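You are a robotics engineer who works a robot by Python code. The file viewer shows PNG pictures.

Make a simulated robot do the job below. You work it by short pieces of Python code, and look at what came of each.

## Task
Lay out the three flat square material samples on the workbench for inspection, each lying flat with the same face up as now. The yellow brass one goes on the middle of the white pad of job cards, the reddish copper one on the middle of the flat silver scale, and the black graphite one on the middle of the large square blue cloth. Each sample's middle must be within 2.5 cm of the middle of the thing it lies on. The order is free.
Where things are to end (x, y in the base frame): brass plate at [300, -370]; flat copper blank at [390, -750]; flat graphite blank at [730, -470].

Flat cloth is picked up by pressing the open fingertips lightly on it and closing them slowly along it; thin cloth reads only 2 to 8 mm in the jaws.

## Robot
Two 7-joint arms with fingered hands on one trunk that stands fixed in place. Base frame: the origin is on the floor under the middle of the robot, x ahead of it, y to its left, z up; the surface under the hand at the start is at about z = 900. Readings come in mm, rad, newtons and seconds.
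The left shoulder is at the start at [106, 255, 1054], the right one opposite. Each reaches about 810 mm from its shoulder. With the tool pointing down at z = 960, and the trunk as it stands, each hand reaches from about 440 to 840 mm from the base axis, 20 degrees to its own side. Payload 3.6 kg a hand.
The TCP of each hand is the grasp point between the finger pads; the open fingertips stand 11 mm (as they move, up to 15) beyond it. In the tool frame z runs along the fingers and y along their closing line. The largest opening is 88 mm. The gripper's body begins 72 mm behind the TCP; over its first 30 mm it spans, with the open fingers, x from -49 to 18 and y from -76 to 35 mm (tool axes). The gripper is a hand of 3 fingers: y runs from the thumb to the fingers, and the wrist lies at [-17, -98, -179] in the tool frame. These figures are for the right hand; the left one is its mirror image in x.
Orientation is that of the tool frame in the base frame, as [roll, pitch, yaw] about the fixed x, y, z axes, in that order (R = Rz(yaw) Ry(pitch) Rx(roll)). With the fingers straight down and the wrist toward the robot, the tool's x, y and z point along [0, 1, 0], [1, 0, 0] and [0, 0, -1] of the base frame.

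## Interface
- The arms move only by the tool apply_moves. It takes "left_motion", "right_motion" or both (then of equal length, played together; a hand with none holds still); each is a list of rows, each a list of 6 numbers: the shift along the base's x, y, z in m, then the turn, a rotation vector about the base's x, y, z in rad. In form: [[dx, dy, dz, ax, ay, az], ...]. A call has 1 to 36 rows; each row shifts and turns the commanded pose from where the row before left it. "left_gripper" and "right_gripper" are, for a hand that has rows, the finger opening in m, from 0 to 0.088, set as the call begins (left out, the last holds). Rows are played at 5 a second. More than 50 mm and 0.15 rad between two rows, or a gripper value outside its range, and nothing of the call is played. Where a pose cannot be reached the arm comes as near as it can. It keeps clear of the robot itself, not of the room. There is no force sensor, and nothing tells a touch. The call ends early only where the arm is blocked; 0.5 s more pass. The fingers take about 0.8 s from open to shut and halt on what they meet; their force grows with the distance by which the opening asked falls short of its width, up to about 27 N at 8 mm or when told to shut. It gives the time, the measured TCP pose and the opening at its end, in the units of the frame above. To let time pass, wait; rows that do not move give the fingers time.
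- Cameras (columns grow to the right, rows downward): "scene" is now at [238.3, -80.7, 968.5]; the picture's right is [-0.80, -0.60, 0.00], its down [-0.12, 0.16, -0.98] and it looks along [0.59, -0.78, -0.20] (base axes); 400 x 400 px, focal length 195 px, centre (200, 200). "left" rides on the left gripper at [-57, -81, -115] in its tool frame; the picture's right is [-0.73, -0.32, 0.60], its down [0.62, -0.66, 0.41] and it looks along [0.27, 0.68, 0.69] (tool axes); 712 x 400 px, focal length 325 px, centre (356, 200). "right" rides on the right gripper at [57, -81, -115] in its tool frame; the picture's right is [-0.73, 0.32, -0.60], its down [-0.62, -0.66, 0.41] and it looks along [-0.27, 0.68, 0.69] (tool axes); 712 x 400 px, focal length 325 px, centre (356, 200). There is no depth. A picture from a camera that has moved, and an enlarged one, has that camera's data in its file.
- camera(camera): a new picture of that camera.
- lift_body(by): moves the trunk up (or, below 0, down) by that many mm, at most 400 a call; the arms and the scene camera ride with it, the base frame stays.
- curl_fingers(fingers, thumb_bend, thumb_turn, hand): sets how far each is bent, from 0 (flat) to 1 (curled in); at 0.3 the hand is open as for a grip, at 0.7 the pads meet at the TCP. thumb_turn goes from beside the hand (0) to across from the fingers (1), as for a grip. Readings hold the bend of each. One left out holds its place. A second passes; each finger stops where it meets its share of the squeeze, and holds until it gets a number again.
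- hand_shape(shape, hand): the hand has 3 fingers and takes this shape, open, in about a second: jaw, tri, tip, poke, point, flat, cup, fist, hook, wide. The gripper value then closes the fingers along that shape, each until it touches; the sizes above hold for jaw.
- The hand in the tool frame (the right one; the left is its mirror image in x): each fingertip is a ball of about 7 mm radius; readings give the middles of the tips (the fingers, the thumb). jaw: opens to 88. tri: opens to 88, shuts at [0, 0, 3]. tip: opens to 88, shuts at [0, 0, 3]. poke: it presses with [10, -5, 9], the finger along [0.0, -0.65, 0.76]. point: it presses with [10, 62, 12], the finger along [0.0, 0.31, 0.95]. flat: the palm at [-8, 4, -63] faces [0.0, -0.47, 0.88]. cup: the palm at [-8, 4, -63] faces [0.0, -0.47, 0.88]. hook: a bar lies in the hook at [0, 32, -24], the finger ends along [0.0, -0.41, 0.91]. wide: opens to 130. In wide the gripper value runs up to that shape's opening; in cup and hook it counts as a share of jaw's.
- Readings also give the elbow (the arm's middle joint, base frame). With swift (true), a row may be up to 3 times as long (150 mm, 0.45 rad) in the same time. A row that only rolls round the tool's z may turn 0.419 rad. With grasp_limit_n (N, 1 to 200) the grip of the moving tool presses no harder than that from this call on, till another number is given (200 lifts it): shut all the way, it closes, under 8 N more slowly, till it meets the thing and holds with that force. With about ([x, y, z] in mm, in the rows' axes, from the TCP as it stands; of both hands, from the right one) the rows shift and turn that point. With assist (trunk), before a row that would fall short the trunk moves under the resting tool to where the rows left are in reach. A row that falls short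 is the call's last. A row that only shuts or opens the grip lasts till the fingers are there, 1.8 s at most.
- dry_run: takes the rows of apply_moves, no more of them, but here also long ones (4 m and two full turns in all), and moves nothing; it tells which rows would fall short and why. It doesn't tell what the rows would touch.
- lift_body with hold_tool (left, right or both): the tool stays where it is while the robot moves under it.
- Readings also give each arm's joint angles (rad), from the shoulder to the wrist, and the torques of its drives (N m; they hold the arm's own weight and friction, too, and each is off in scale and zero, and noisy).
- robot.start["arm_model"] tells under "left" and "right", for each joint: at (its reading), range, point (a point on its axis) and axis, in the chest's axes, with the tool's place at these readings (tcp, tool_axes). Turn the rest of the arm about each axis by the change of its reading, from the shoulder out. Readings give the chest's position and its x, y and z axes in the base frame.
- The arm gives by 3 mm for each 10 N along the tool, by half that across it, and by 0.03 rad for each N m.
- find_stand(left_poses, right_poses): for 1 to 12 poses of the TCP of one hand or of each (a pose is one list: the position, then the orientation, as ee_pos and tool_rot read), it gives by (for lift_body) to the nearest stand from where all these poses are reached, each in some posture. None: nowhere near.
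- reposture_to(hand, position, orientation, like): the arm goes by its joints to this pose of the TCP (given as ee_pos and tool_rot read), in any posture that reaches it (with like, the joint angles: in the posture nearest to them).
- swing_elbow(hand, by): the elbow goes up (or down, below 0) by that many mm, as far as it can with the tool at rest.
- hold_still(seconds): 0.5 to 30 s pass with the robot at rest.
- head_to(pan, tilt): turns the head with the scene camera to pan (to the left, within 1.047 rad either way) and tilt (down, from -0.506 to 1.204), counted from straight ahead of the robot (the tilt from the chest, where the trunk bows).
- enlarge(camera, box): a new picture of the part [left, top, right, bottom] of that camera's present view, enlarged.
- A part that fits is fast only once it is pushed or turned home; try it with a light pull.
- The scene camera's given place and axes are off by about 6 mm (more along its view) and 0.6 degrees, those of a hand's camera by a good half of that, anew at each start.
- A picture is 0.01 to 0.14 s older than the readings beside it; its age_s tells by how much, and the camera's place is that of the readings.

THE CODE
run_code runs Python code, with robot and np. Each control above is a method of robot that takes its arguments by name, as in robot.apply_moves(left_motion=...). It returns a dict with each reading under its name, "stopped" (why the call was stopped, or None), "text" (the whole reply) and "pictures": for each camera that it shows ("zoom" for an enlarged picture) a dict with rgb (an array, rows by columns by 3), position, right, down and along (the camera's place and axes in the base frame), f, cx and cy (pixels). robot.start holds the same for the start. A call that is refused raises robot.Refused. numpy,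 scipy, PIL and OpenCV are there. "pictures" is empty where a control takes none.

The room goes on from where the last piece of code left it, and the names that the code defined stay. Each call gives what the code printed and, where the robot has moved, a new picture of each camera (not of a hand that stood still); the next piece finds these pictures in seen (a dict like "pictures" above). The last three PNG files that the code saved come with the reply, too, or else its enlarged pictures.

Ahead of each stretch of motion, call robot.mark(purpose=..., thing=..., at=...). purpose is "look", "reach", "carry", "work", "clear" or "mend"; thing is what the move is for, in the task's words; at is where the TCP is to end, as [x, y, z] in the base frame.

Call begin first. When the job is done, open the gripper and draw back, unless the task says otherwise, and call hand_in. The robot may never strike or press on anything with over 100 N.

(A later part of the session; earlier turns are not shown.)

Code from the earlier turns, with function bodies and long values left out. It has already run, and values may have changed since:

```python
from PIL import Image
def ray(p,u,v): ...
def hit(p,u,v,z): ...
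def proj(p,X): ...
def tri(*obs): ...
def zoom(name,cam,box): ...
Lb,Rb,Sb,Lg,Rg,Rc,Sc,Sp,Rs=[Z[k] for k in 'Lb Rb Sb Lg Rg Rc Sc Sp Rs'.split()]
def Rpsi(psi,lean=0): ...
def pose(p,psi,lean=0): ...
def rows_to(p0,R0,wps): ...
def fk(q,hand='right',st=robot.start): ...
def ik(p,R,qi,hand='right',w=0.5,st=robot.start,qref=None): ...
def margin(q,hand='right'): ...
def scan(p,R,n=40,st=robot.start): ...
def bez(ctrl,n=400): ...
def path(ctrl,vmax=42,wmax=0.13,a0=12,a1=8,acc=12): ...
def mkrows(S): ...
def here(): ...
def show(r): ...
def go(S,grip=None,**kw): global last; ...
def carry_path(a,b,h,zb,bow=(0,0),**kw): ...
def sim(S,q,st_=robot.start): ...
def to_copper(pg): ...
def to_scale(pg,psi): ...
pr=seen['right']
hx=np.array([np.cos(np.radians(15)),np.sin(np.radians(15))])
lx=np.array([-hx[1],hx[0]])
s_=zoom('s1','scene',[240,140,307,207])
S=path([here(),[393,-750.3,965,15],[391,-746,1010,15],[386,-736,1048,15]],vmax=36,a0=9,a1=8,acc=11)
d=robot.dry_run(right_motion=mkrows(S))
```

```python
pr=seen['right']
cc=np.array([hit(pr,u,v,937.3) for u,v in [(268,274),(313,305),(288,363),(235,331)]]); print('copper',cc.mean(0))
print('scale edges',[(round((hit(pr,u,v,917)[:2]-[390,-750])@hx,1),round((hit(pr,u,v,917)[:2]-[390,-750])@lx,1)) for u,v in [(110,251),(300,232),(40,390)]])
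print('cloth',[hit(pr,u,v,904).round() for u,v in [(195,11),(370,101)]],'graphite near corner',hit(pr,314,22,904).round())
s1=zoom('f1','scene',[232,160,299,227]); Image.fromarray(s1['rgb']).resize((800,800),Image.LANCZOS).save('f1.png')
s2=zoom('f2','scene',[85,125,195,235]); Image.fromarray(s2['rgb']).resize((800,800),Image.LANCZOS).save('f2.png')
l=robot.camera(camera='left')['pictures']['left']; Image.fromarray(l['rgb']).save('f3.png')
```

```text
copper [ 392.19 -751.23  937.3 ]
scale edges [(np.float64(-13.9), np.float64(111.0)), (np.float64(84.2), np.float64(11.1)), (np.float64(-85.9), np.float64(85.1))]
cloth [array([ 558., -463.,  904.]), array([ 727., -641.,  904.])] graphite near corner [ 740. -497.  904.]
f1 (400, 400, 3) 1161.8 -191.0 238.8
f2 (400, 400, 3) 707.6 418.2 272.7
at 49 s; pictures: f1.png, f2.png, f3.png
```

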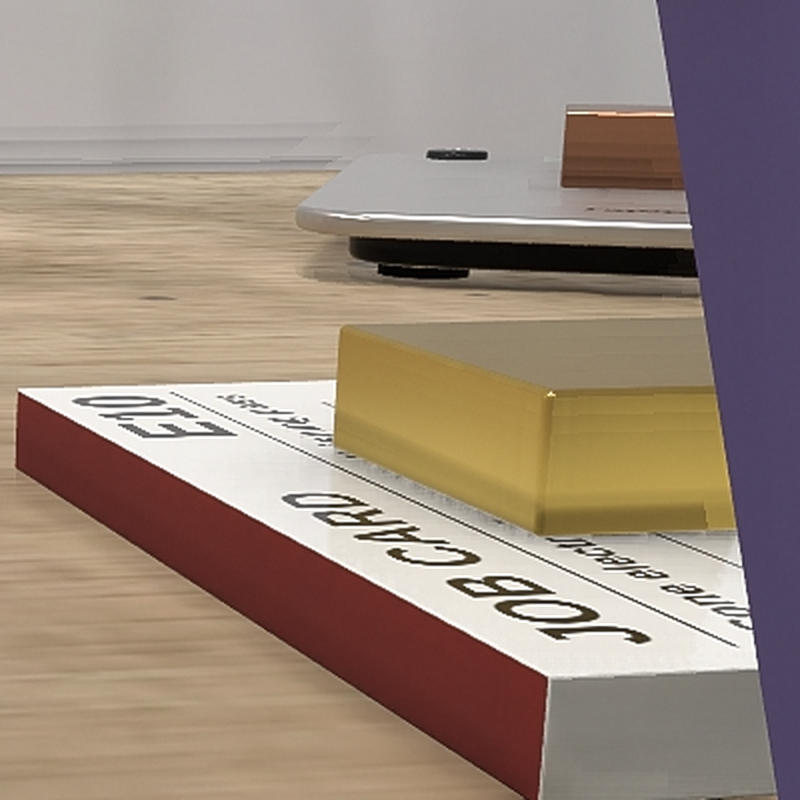

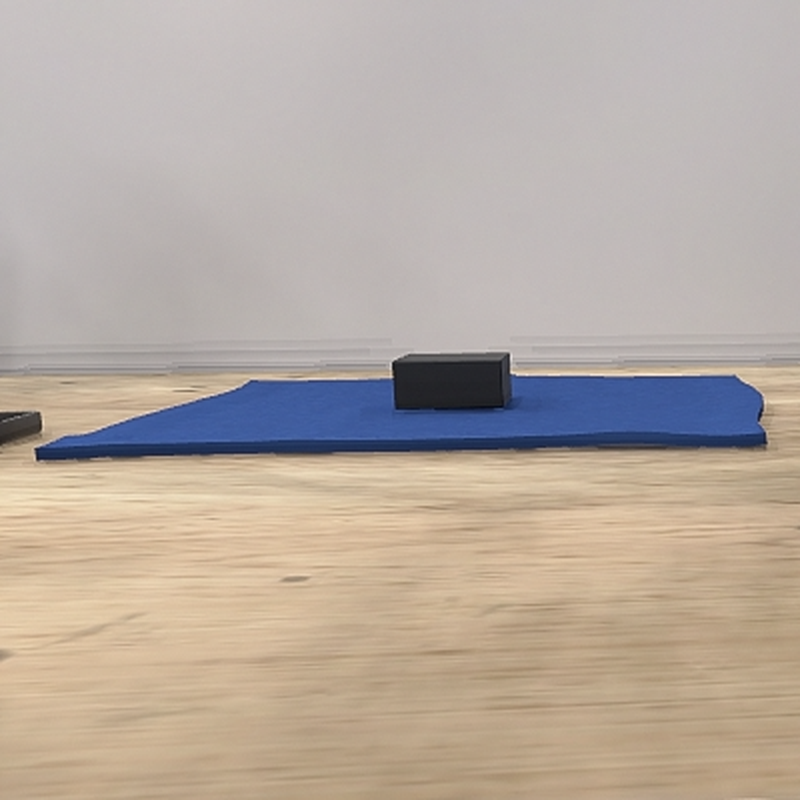

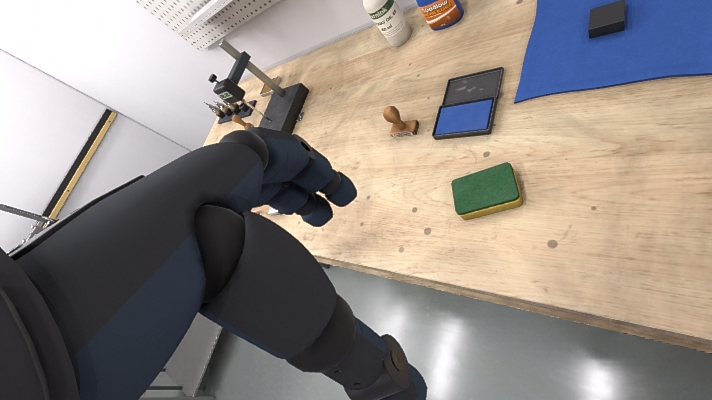

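```python
print('graphite',np.mean([hit(l,u,v,922.3) for u,v in [(591,8),(626,0),(625,21),(588,30)]],0))
n=hit(s1,270,267,911.3); f=hit(s1,168,223,911.3); print('brass corners',n,f,'middle',((n+f)/2)[:2]+25*np.array([-.707,-.707]))
a_=hit(s1,10,195,911.3); b_=hit(s1,274,339,911.3); print('pad corners',a_,b_,'middle',((a_+b_)/2)[:2]+52.5*np.array([-.707,-.707]))
```

```text
graphite [ 735.11 -467.86  922.3 ]
brass corners [ 305.04 -334.75  911.3 ] [ 340.19 -369.89  911.3 ] middle [ 304.94 -369.99]
pad corners [ 392.26 -383.8   911.3 ] [ 288.99 -279.93  911.3 ] middle [ 303.51 -368.98]
at 49 s; pictures: none, as the robot has not moved
```

Request:
hand_in()

```text
Handed in.
```

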